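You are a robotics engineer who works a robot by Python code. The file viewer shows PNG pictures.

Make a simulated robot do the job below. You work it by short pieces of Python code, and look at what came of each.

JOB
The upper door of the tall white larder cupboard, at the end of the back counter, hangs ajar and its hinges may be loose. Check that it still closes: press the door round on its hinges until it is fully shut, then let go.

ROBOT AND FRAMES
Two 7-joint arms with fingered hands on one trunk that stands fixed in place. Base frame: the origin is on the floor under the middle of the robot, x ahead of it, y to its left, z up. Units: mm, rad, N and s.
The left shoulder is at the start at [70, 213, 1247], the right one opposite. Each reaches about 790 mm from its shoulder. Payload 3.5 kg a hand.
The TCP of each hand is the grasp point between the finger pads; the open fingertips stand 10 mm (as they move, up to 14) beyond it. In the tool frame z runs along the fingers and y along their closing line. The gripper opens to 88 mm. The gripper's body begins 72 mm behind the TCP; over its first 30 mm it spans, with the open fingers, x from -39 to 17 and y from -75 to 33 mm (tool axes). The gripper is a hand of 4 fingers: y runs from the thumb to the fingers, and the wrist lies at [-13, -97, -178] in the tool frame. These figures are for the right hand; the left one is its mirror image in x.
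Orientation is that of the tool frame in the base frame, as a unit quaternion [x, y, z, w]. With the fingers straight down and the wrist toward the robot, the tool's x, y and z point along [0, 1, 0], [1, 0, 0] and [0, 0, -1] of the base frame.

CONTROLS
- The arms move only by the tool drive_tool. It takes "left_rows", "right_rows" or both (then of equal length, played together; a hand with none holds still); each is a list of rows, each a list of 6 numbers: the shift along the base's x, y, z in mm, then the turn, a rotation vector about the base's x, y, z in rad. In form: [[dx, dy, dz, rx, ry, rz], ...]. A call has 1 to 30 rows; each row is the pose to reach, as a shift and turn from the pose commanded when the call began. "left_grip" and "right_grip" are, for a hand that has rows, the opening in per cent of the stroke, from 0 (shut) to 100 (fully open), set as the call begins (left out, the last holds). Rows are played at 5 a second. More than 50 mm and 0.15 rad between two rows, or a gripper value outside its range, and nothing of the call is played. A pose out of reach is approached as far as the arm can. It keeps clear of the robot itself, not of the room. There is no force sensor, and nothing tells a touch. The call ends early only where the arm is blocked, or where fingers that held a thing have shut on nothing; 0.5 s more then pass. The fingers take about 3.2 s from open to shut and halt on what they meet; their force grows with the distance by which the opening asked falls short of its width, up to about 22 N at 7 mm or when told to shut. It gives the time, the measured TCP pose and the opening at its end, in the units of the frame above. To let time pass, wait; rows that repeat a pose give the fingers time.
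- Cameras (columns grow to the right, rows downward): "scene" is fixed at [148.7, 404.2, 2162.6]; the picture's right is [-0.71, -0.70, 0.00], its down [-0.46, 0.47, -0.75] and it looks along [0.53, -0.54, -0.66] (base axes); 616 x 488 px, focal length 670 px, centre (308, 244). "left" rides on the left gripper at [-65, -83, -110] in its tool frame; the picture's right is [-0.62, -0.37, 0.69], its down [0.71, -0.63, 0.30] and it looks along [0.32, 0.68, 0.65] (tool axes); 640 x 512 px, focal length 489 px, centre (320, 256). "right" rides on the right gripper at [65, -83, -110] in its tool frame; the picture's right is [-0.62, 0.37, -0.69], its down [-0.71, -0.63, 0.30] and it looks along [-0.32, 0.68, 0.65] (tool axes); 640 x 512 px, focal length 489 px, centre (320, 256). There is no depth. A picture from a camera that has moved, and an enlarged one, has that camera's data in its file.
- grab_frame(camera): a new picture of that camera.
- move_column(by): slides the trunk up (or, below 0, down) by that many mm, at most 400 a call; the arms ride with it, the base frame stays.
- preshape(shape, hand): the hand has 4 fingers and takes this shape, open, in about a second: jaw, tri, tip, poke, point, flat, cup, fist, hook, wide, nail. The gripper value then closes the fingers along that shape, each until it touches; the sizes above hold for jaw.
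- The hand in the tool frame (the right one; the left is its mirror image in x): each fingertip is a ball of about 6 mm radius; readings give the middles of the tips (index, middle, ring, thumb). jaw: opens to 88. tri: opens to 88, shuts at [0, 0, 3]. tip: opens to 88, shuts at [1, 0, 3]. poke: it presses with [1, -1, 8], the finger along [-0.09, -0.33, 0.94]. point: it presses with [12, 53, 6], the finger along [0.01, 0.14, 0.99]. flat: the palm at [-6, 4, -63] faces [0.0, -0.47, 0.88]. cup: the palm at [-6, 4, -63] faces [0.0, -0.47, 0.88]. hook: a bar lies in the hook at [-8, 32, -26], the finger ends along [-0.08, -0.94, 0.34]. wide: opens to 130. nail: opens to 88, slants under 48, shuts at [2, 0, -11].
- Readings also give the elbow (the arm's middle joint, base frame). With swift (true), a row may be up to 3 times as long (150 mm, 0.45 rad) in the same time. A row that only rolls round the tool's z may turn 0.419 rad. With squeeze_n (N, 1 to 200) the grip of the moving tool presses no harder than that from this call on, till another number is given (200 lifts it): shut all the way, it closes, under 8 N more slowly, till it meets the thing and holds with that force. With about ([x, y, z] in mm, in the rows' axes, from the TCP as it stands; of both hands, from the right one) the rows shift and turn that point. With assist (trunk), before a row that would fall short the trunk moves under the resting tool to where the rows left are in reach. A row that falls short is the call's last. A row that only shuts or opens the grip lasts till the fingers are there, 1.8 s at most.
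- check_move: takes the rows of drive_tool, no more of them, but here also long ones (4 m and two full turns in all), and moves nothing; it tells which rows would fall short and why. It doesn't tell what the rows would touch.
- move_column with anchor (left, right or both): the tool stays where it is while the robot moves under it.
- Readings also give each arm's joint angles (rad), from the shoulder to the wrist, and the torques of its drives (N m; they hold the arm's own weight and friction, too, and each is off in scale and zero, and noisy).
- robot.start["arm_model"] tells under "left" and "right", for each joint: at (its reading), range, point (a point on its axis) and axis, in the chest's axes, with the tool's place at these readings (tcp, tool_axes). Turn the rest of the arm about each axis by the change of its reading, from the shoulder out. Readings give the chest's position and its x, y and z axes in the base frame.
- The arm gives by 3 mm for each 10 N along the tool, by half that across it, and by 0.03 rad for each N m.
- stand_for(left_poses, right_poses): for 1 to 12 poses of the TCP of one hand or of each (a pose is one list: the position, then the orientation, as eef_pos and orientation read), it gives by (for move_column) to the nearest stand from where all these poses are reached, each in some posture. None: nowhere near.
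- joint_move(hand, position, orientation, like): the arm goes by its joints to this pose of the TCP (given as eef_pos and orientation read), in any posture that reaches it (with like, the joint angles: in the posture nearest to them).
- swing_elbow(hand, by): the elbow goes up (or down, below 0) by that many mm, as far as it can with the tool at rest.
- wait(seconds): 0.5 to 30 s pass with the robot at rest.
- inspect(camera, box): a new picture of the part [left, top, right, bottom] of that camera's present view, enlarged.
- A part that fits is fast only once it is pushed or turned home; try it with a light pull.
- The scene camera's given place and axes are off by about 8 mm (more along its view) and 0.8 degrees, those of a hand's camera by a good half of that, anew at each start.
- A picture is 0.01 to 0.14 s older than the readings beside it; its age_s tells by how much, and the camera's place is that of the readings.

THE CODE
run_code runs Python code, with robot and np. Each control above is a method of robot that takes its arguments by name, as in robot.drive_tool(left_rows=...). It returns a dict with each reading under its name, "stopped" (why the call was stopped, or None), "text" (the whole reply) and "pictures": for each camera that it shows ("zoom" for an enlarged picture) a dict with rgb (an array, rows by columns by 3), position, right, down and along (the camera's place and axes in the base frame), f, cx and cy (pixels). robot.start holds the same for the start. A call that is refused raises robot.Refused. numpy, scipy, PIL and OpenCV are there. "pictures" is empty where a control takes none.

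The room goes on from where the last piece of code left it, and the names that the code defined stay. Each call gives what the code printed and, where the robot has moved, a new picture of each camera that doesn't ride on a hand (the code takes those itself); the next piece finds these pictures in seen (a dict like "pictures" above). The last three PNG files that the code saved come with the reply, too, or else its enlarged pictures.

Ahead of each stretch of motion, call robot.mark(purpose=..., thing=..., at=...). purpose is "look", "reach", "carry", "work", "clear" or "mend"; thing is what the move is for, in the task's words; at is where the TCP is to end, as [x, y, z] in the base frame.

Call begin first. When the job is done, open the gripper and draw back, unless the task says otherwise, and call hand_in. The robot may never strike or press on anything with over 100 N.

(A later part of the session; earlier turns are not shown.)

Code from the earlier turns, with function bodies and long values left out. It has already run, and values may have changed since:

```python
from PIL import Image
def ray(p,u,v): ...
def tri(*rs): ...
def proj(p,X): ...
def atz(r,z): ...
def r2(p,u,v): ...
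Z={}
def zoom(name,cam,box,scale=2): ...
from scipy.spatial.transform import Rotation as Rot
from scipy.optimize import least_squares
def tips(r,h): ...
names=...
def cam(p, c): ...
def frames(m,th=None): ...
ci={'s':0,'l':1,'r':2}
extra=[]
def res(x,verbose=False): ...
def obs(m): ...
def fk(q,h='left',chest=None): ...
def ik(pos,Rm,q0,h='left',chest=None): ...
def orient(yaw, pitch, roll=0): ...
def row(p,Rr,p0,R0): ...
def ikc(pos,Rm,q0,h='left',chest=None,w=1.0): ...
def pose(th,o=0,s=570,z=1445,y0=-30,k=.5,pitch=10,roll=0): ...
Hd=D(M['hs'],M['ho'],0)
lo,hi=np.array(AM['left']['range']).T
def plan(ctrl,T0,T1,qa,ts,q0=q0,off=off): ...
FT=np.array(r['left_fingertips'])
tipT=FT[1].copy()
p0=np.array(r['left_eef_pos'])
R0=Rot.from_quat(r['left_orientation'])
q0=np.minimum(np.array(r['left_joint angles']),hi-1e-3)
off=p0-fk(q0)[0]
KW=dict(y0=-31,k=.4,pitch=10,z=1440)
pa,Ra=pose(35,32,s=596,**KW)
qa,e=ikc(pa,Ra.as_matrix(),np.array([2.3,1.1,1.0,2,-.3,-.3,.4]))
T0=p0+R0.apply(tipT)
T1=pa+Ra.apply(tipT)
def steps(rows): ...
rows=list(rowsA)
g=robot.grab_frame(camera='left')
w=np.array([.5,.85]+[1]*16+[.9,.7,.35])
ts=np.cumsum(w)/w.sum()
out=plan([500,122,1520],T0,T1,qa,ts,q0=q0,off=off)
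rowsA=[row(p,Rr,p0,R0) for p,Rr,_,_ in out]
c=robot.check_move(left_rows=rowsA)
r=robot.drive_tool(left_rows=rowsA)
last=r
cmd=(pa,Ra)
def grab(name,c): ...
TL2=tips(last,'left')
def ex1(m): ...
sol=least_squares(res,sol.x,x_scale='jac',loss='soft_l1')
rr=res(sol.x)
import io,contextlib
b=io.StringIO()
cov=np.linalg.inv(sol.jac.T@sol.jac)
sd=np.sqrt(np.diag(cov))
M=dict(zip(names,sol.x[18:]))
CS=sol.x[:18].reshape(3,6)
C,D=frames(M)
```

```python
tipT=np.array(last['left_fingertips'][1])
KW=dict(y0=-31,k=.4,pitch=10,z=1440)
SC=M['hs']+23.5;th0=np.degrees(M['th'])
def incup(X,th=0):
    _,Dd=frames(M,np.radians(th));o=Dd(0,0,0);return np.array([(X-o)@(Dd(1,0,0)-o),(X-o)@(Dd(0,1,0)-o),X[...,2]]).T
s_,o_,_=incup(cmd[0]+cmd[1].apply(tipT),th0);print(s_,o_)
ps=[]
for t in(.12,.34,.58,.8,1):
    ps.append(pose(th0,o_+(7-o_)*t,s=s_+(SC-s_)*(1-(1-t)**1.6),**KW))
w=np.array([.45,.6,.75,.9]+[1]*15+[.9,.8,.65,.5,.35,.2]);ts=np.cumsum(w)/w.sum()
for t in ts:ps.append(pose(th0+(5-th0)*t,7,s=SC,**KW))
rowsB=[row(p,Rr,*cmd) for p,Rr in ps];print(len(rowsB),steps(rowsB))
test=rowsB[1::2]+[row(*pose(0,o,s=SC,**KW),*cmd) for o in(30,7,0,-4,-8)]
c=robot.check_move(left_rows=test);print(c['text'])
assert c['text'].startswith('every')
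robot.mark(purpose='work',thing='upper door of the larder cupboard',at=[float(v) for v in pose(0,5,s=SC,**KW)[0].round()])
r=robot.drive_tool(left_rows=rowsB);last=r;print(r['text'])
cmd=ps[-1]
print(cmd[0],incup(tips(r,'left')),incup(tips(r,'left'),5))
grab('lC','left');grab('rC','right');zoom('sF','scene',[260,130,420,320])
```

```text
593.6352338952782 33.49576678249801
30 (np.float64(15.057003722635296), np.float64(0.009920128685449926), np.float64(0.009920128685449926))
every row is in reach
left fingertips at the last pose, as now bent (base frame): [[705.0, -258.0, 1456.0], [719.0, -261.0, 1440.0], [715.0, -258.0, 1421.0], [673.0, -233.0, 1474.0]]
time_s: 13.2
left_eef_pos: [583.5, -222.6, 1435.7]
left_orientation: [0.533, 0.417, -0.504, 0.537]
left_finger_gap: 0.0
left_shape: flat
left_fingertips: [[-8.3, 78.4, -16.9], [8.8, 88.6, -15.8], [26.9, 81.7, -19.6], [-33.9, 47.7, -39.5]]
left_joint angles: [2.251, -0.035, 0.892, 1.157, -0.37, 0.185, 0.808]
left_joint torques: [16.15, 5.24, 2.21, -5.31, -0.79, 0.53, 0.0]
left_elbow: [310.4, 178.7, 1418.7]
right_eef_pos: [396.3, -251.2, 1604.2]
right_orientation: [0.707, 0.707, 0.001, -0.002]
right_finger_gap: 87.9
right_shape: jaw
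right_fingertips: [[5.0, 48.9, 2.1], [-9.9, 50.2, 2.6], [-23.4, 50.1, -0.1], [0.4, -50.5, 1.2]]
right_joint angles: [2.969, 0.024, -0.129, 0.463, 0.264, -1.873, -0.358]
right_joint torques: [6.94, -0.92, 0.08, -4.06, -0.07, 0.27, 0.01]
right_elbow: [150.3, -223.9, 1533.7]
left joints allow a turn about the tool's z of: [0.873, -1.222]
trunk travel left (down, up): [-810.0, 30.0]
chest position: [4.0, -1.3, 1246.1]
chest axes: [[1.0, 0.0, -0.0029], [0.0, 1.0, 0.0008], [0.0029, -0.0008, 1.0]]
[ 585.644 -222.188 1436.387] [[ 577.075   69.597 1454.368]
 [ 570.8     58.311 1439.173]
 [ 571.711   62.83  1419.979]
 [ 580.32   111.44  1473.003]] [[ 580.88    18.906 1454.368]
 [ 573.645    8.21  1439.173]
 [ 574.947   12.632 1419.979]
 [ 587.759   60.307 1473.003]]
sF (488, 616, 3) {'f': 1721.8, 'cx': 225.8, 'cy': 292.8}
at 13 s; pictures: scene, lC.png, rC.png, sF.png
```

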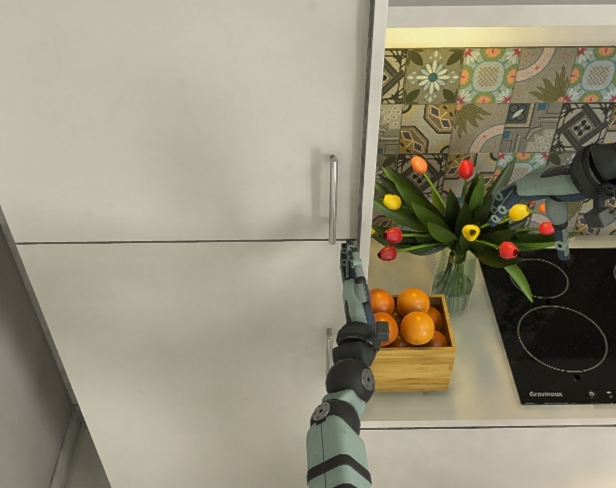

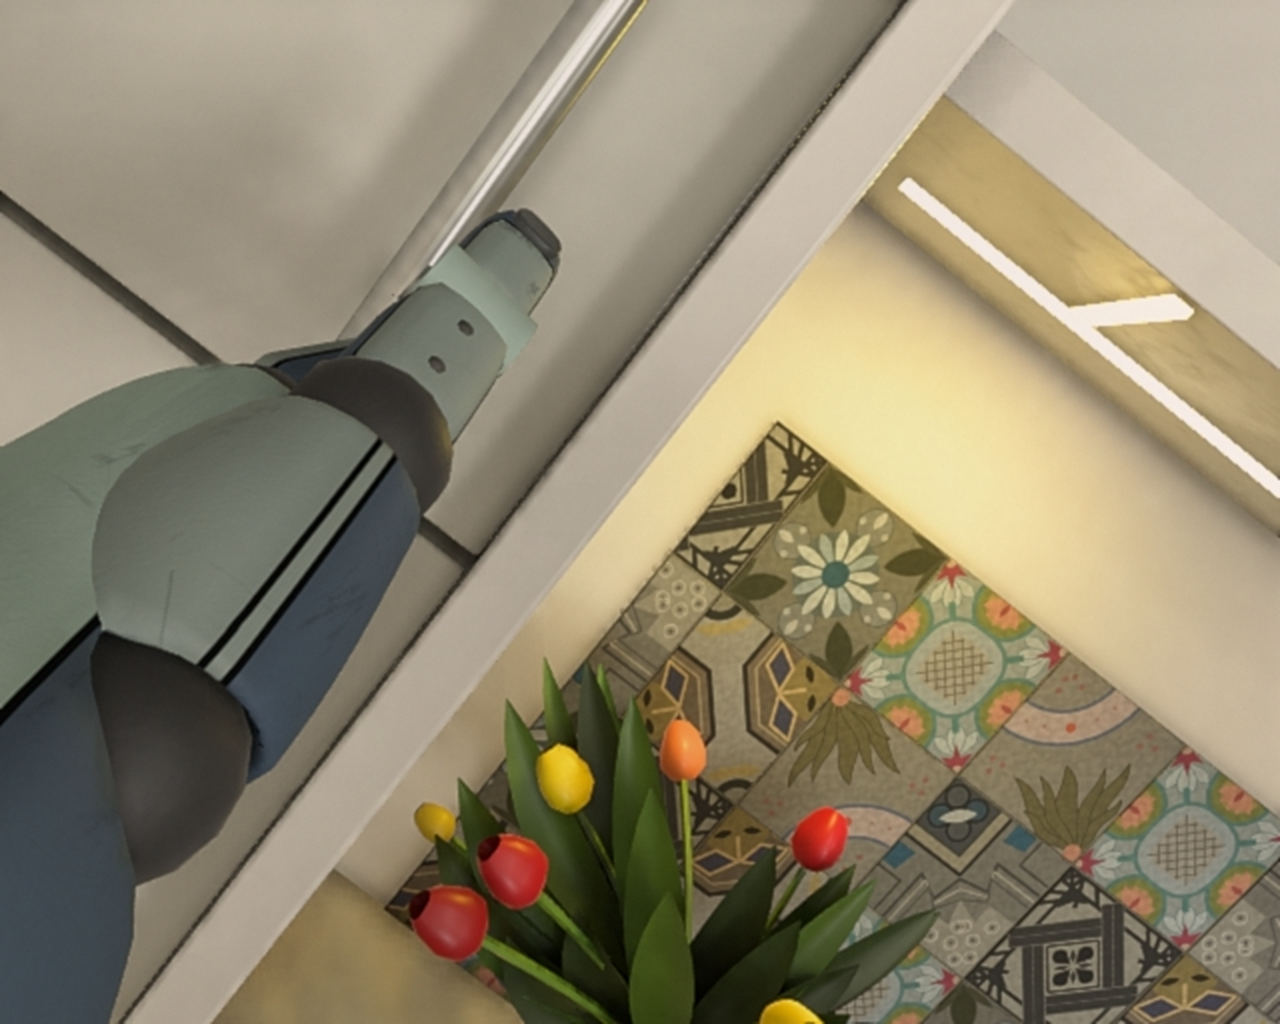

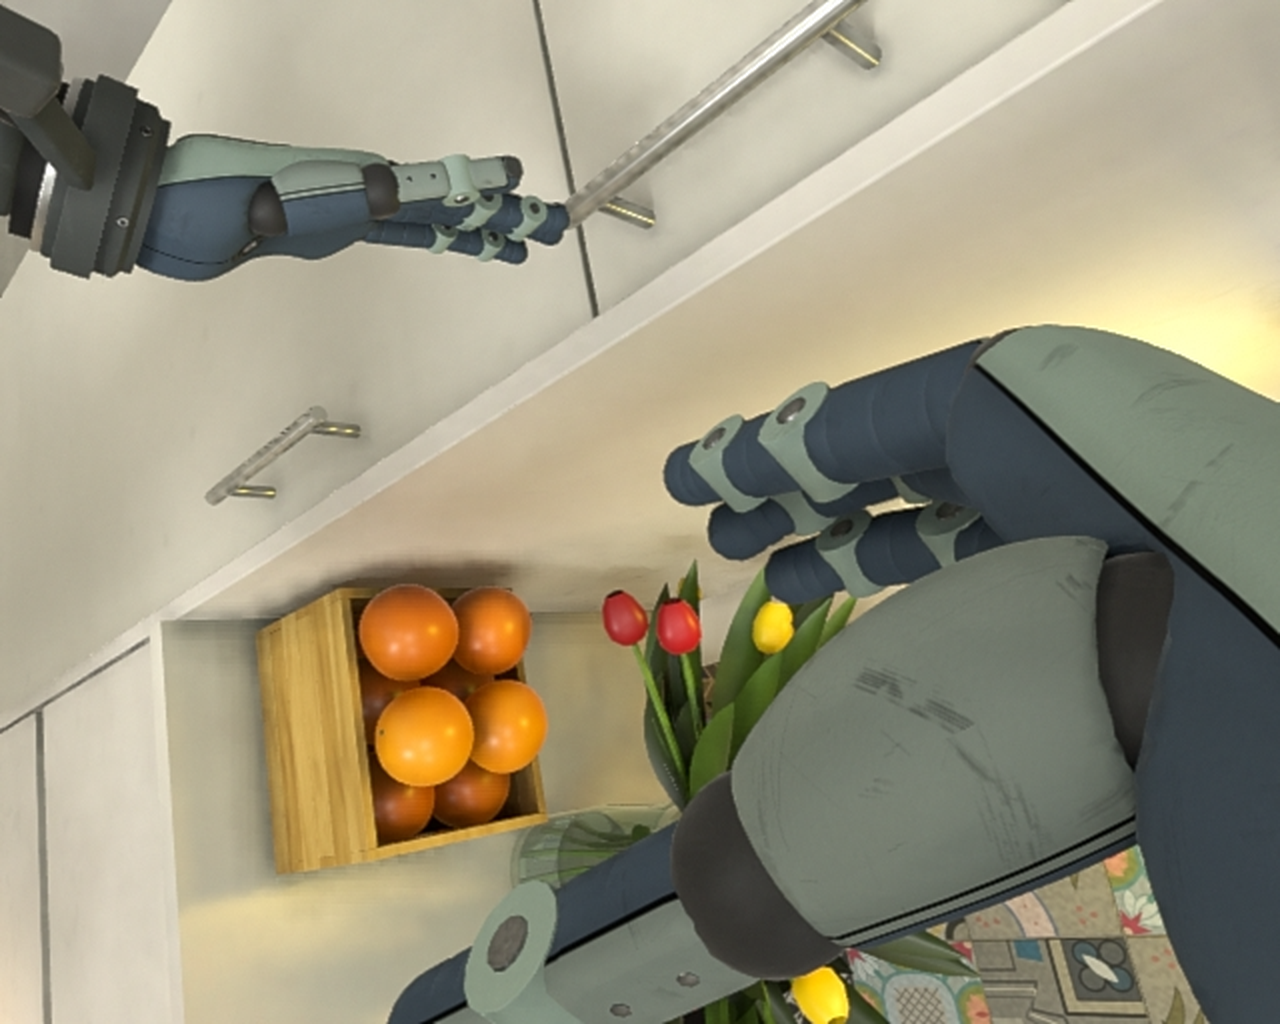

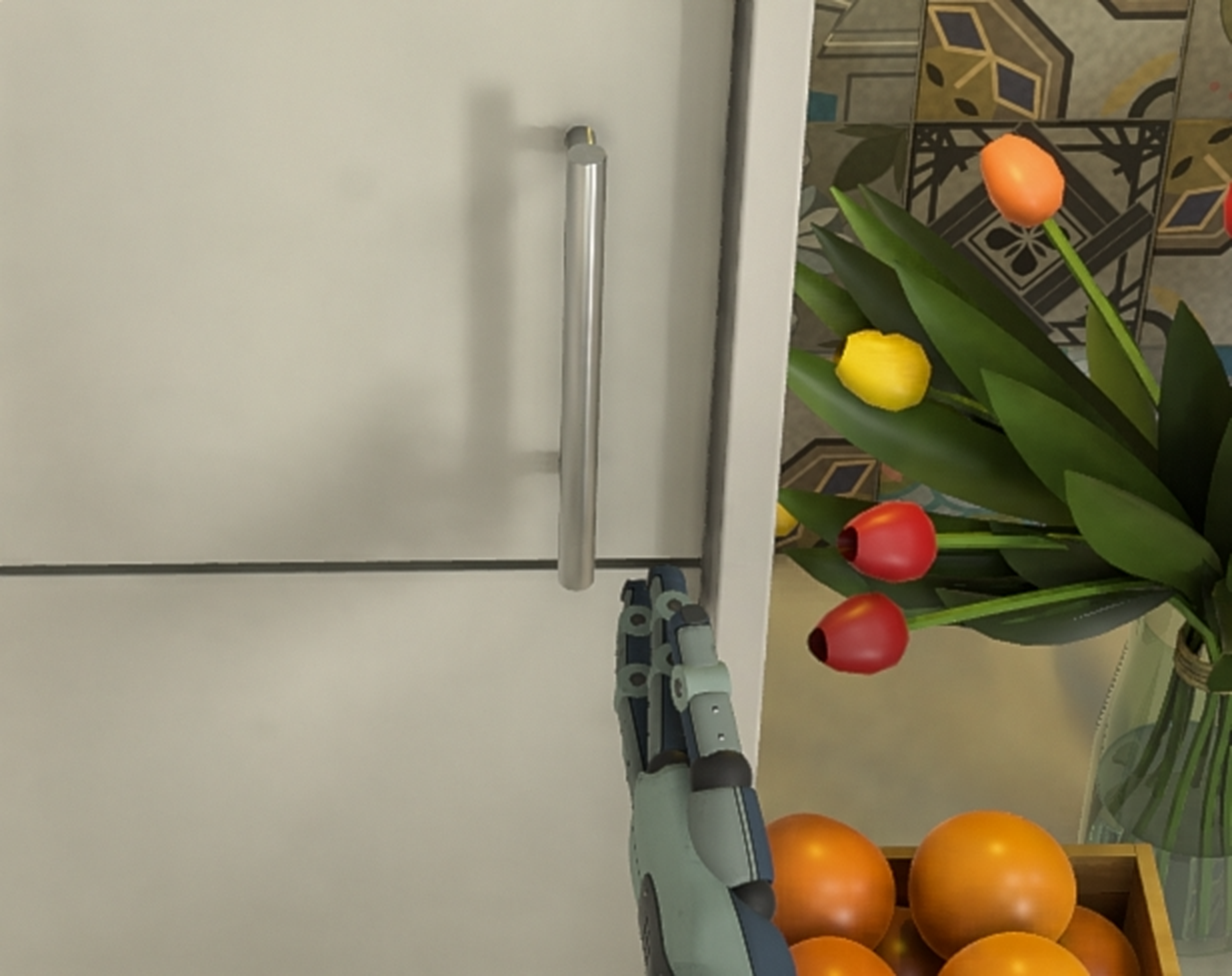

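```python
def door_angle(ob):
    def f(x):
        _,Dd=frames(M,x[0]);r=[]
        for k,u,v,a in ob:
            c=cam(Z[k],CS[ci[k[0]]]);r+=list((proj(c,Dd(*a))-np.array([u,v])/2)/(Z[k]['f']/600))
        return r
    s=least_squares(f,[0.01]);return np.degrees(s.x[0]),s.fun
print(door_angle([('sF',587,154,(M['hs'],M['ho'],M['hz1'])),('sF',576,578,(M['hs'],M['ho'],M['hz0'])),('sF',580,138,(M['hs'],0,M['pz1'])),('rC',650,219,(M['hs'],0,M['pz0'])),('rC',872,57,(M['hs'],0,M['pz1']))]))
zoom('sG','scene',[290,205,390,285]);zoom('sH','scene',[0,205,100,285]);zoom('rD','right',[230,0,450,176])
```

```text
(np.float64(-0.14936067235783404), array([-0.734,  0.476, -0.538,  0.135, -0.632,  0.629,  0.107, -0.005,
       -0.11 ,  0.7  ]))
sG (488, 616, 3) {'f': 4089.3, 'cx': 112.8, 'cy': 237.9}
sH (488, 616, 3) {'f': 4089.3, 'cx': 1878.8, 'cy': 237.9}
rD (512, 640, 3) {'f': 1422.4, 'cx': 261.8, 'cy': 744.7}
at 13 s; pictures: sG.png, sH.png, rD.png
```

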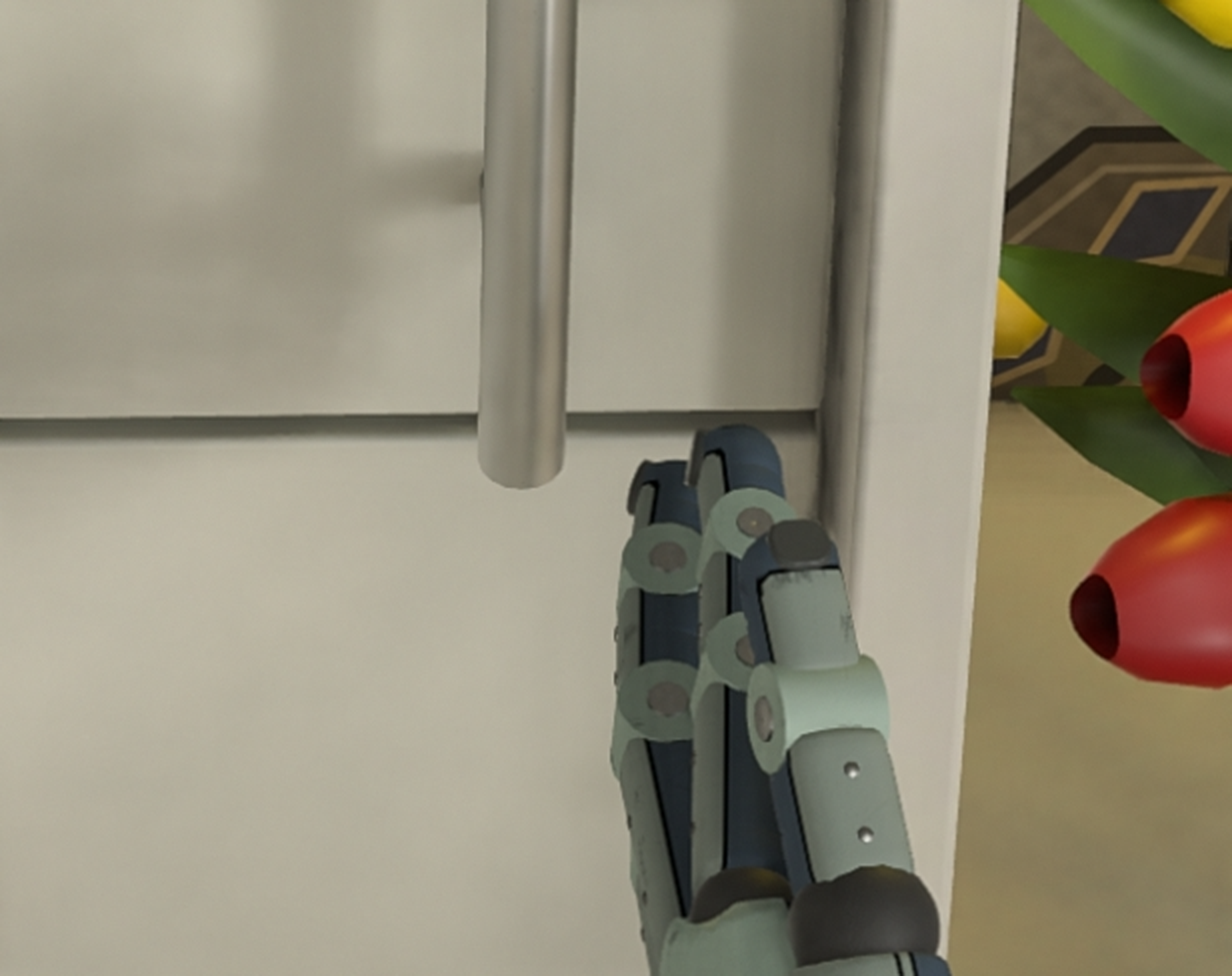

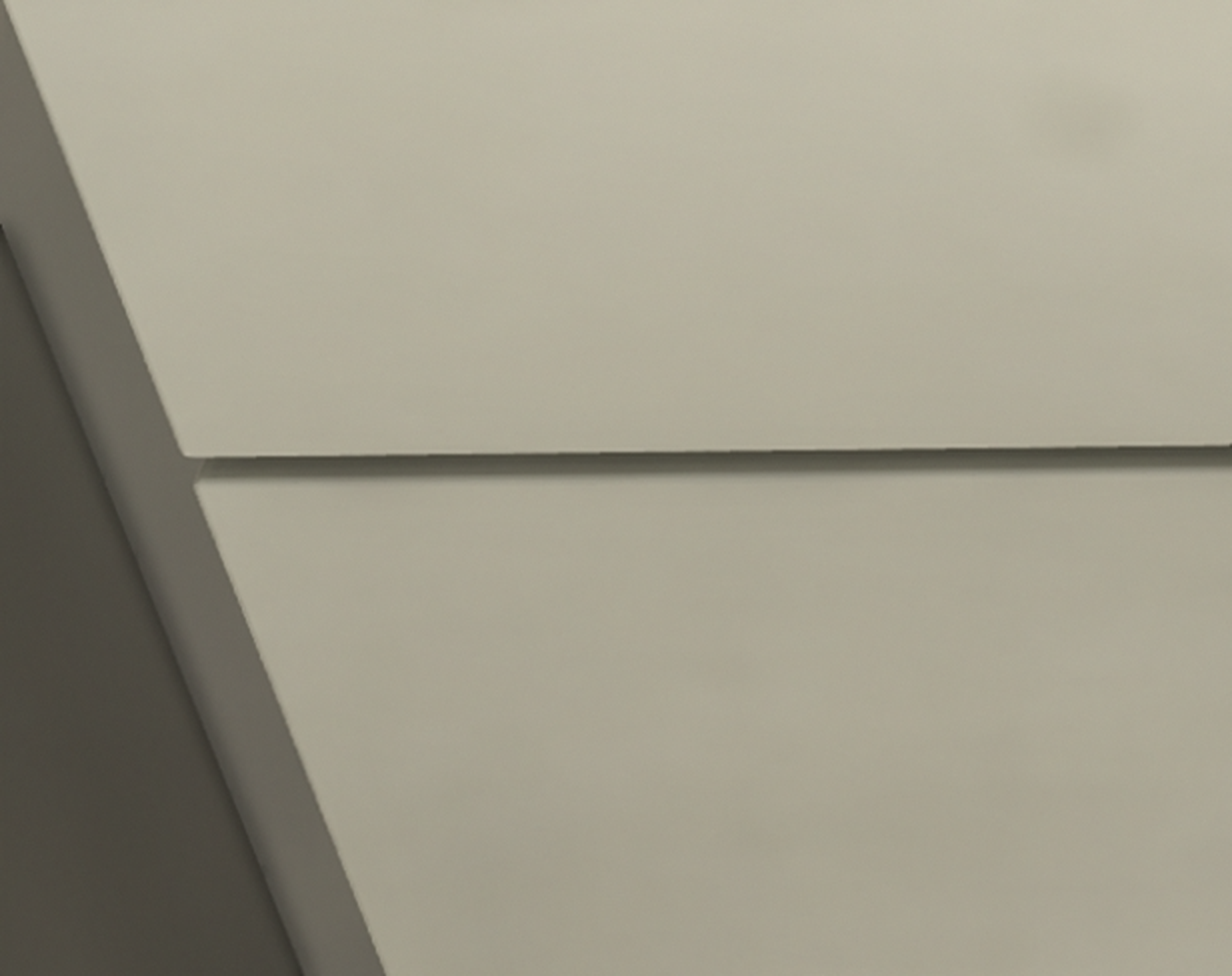

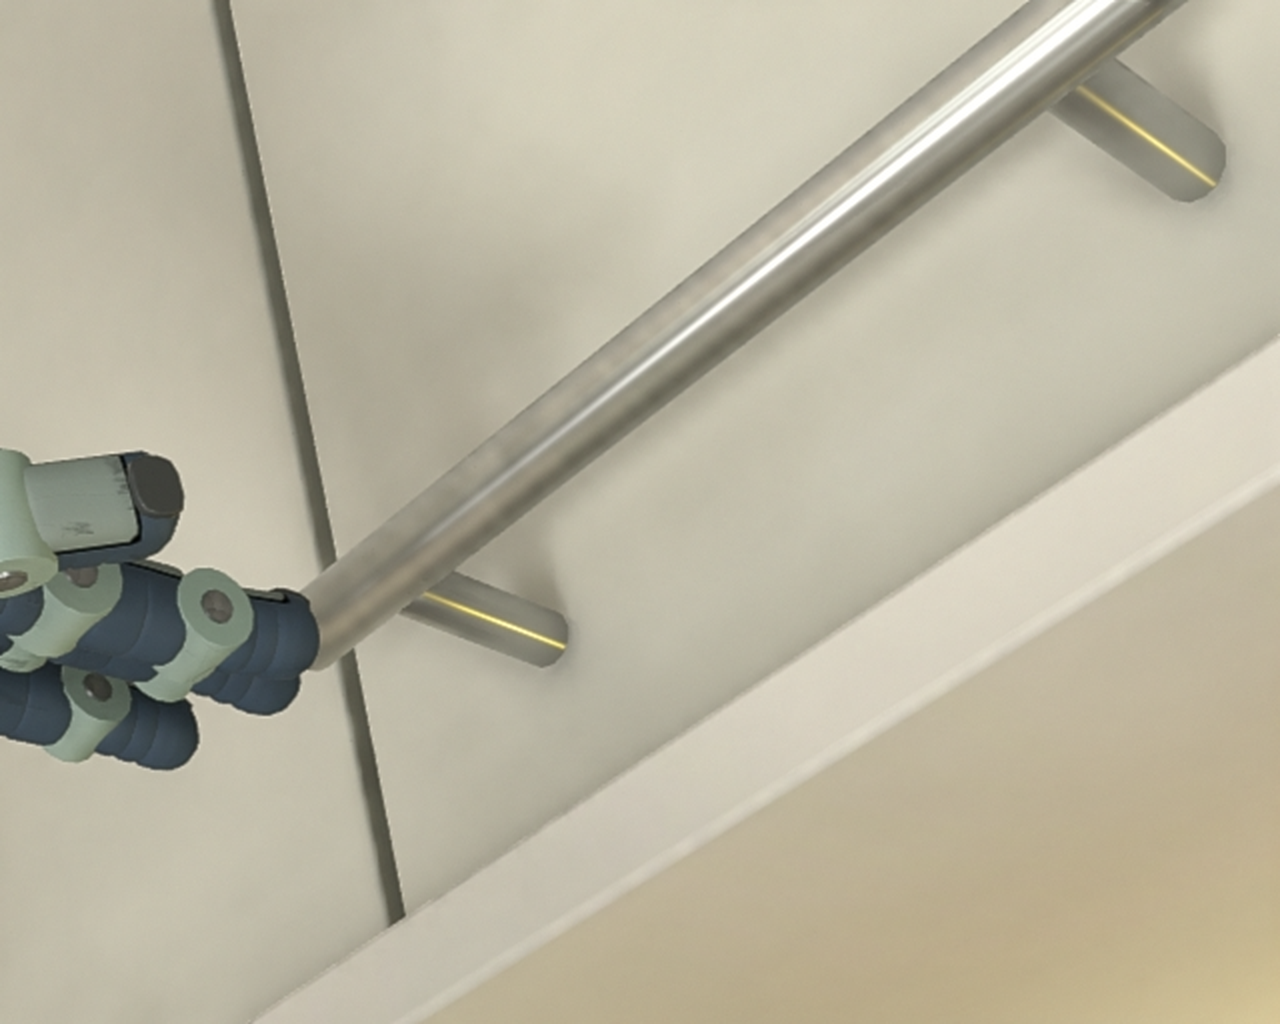

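```python
n=C(0,1,0)-C(0,0,0)
ts=np.cumsum([.5,.9,1,1,1,.8,.4]);ts/=ts[-1]
rowsC=[list(map(float,np.r_[n*150*t,0,0,0])) for t in ts]
c=robot.check_move(left_rows=rowsC);print(c['text']);assert c['text'].startswith('every')
robot.mark(purpose='clear',thing='upper door of the larder cupboard',at=[float(v) for v in (cmd[0]+n*150).round()])
r=robot.drive_tool(left_rows=rowsC,left_grip=100);last=r;print(r['text'])
print(incup(tips(r,'left')))
zoom('sI','scene',[290,205,390,285]);grab('rE','right');zoom('sJ','scene',[260,130,420,320])
```

```text
every row is in reach
left fingertips at the last pose, as now bent (base frame): [[555.0, -104.0, 1456.0], [569.0, -107.0, 1440.0], [565.0, -105.0, 1421.0], [524.0, -78.0, 1474.0]]
time_s: 15.8
left_eef_pos: [478.5, -116.7, 1434.9]
left_orientation: [0.533, 0.417, -0.504, 0.537]
left_finger_gap: 0.0
left_shape: flat
left_fingertips: [[-8.3, 78.4, -16.9], [8.8, 88.6, -15.8], [26.9, 81.7, -19.6], [-33.9, 47.7, -39.5]]
left_joint angles: [2.552, 0.372, 0.822, 1.895, -0.428, 0.389, 0.675]
left_joint torques: [11.71, 0.44, 2.77, -5.1, -0.75, 0.47, 0.05]
left_elbow: [244.5, 299.4, 1471.5]
right_eef_pos: [396.9, -250.4, 1604.9]
right_orientation: [0.707, 0.707, 0.0, -0.001]
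right_finger_gap: 87.9
right_shape: jaw
right_fingertips: [[5.0, 48.9, 2.1], [-9.9, 50.2, 2.6], [-23.4, 50.1, -0.1], [0.4, -50.5, 1.2]]
right_joint angles: [2.967, 0.024, -0.127, 0.461, 0.264, -1.873, -0.358]
right_joint torques: [6.98, -1.15, 0.05, -4.06, -0.07, 0.27, 0.01]
right_elbow: [150.3, -223.9, 1533.7]
left joints allow a turn about the tool's z of: [1.92, -4.189]
trunk travel left (down, up): [-810.0, 30.0]
chest position: [3.7, -1.5, 1247.1]
chest axes: [[1.0, 0.0, -0.0025], [0.0, 1.0, 0.0003], [0.0025, -0.0003, 1.0]]
[[ 576.157  218.724 1453.568]
 [ 569.882  207.438 1438.373]
 [ 570.793  211.957 1419.179]
 [ 579.402  260.567 1472.203]]
sI (488, 616, 3) {'f': 4089.3, 'cx': 112.8, 'cy': 237.9}
sJ (488, 616, 3) {'f': 1721.8, 'cx': 225.8, 'cy': 292.8}
at 16 s; pictures: scene, sI.png, rE.png, sJ.png
```

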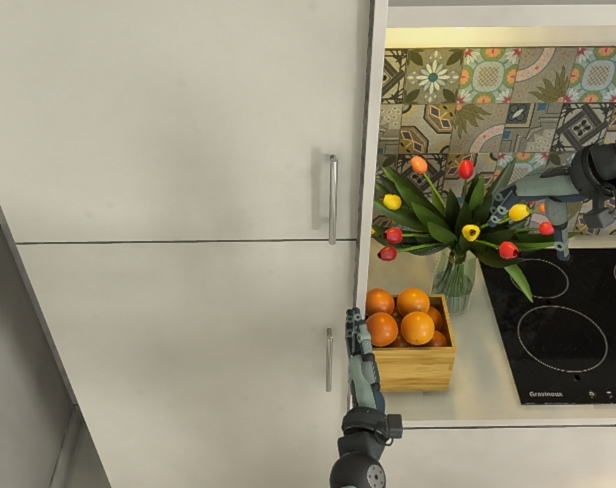

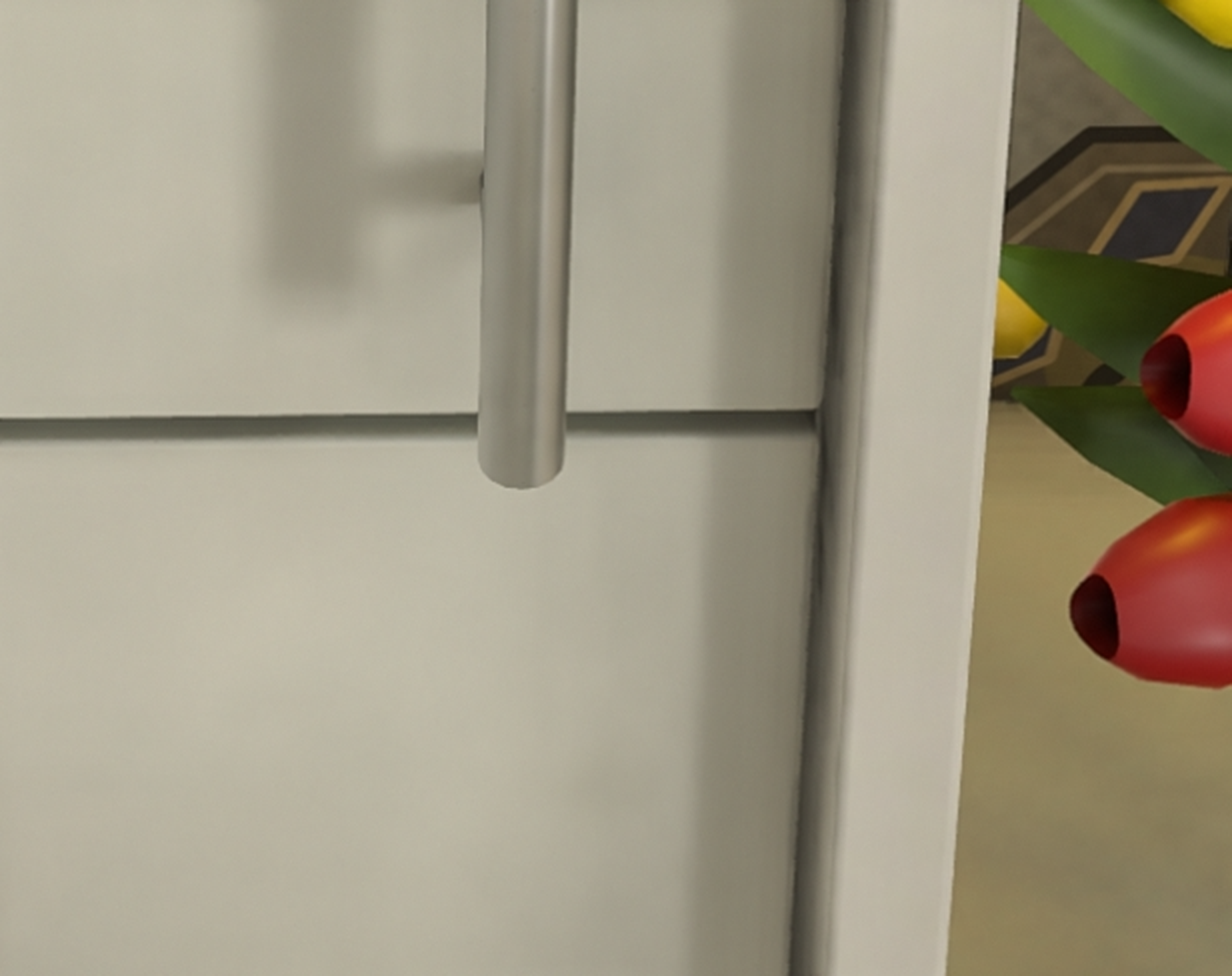

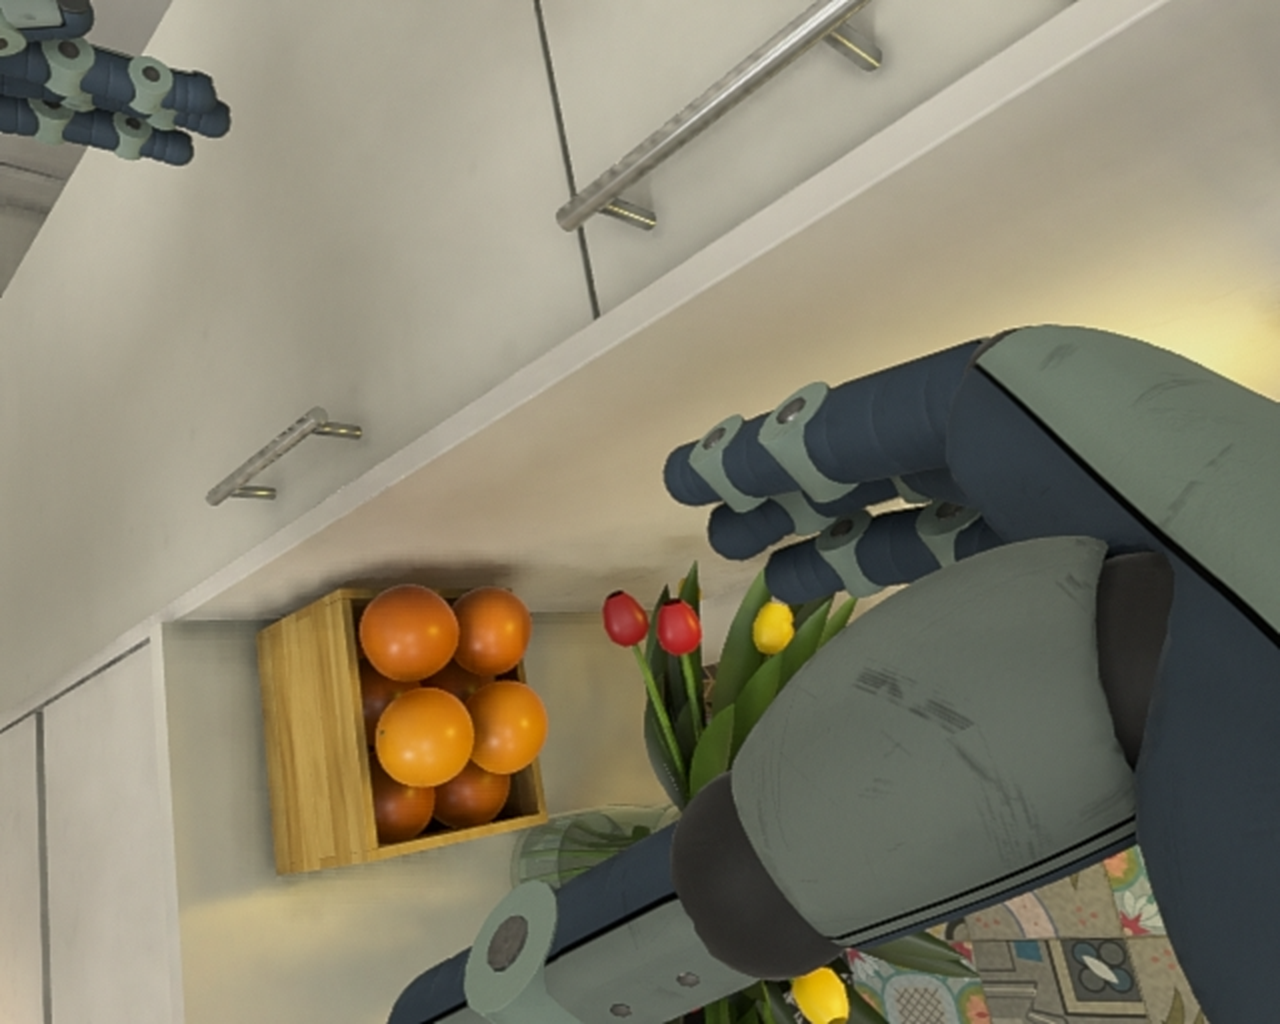

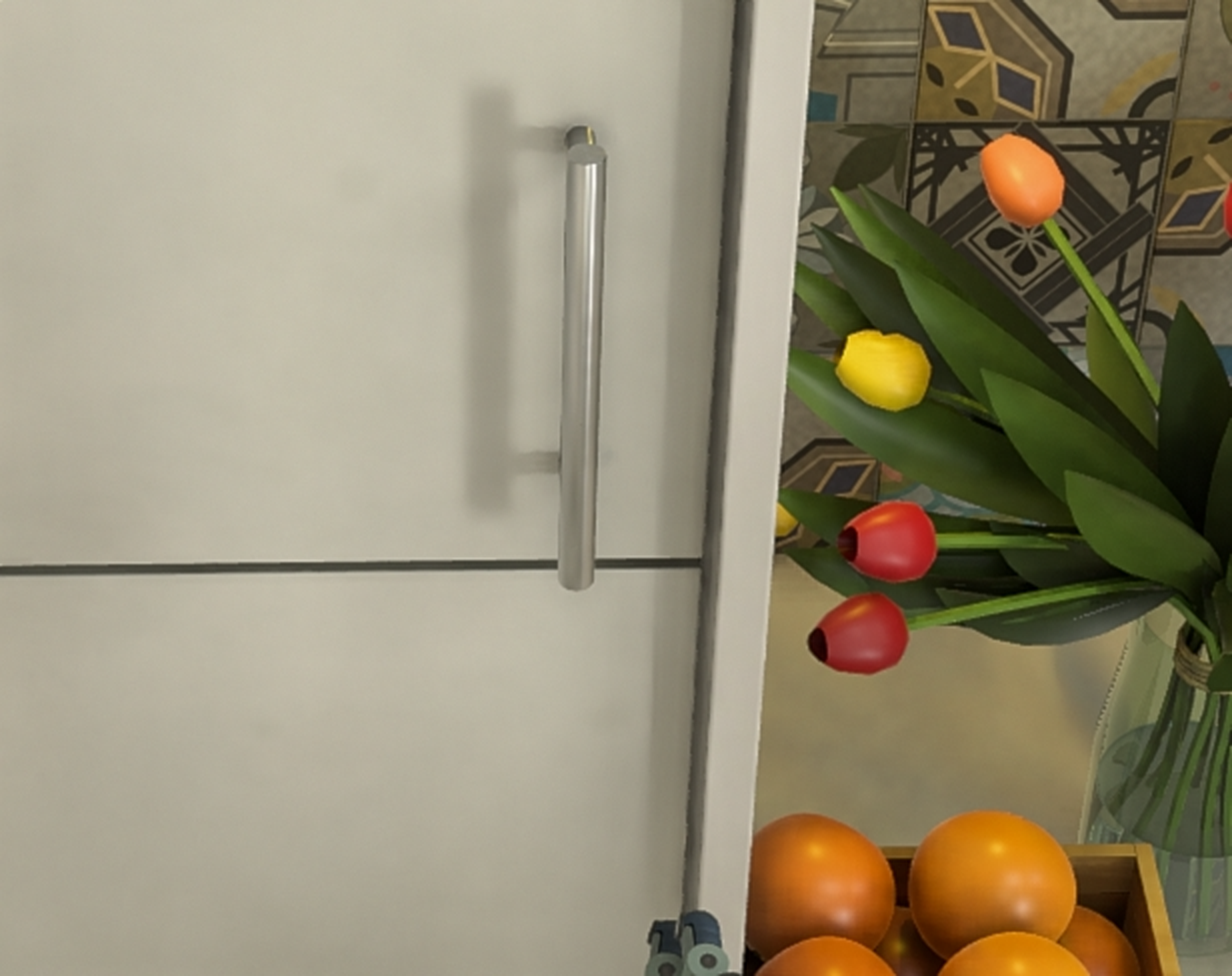

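Request:
hand_in()

```text
Handed in.
```

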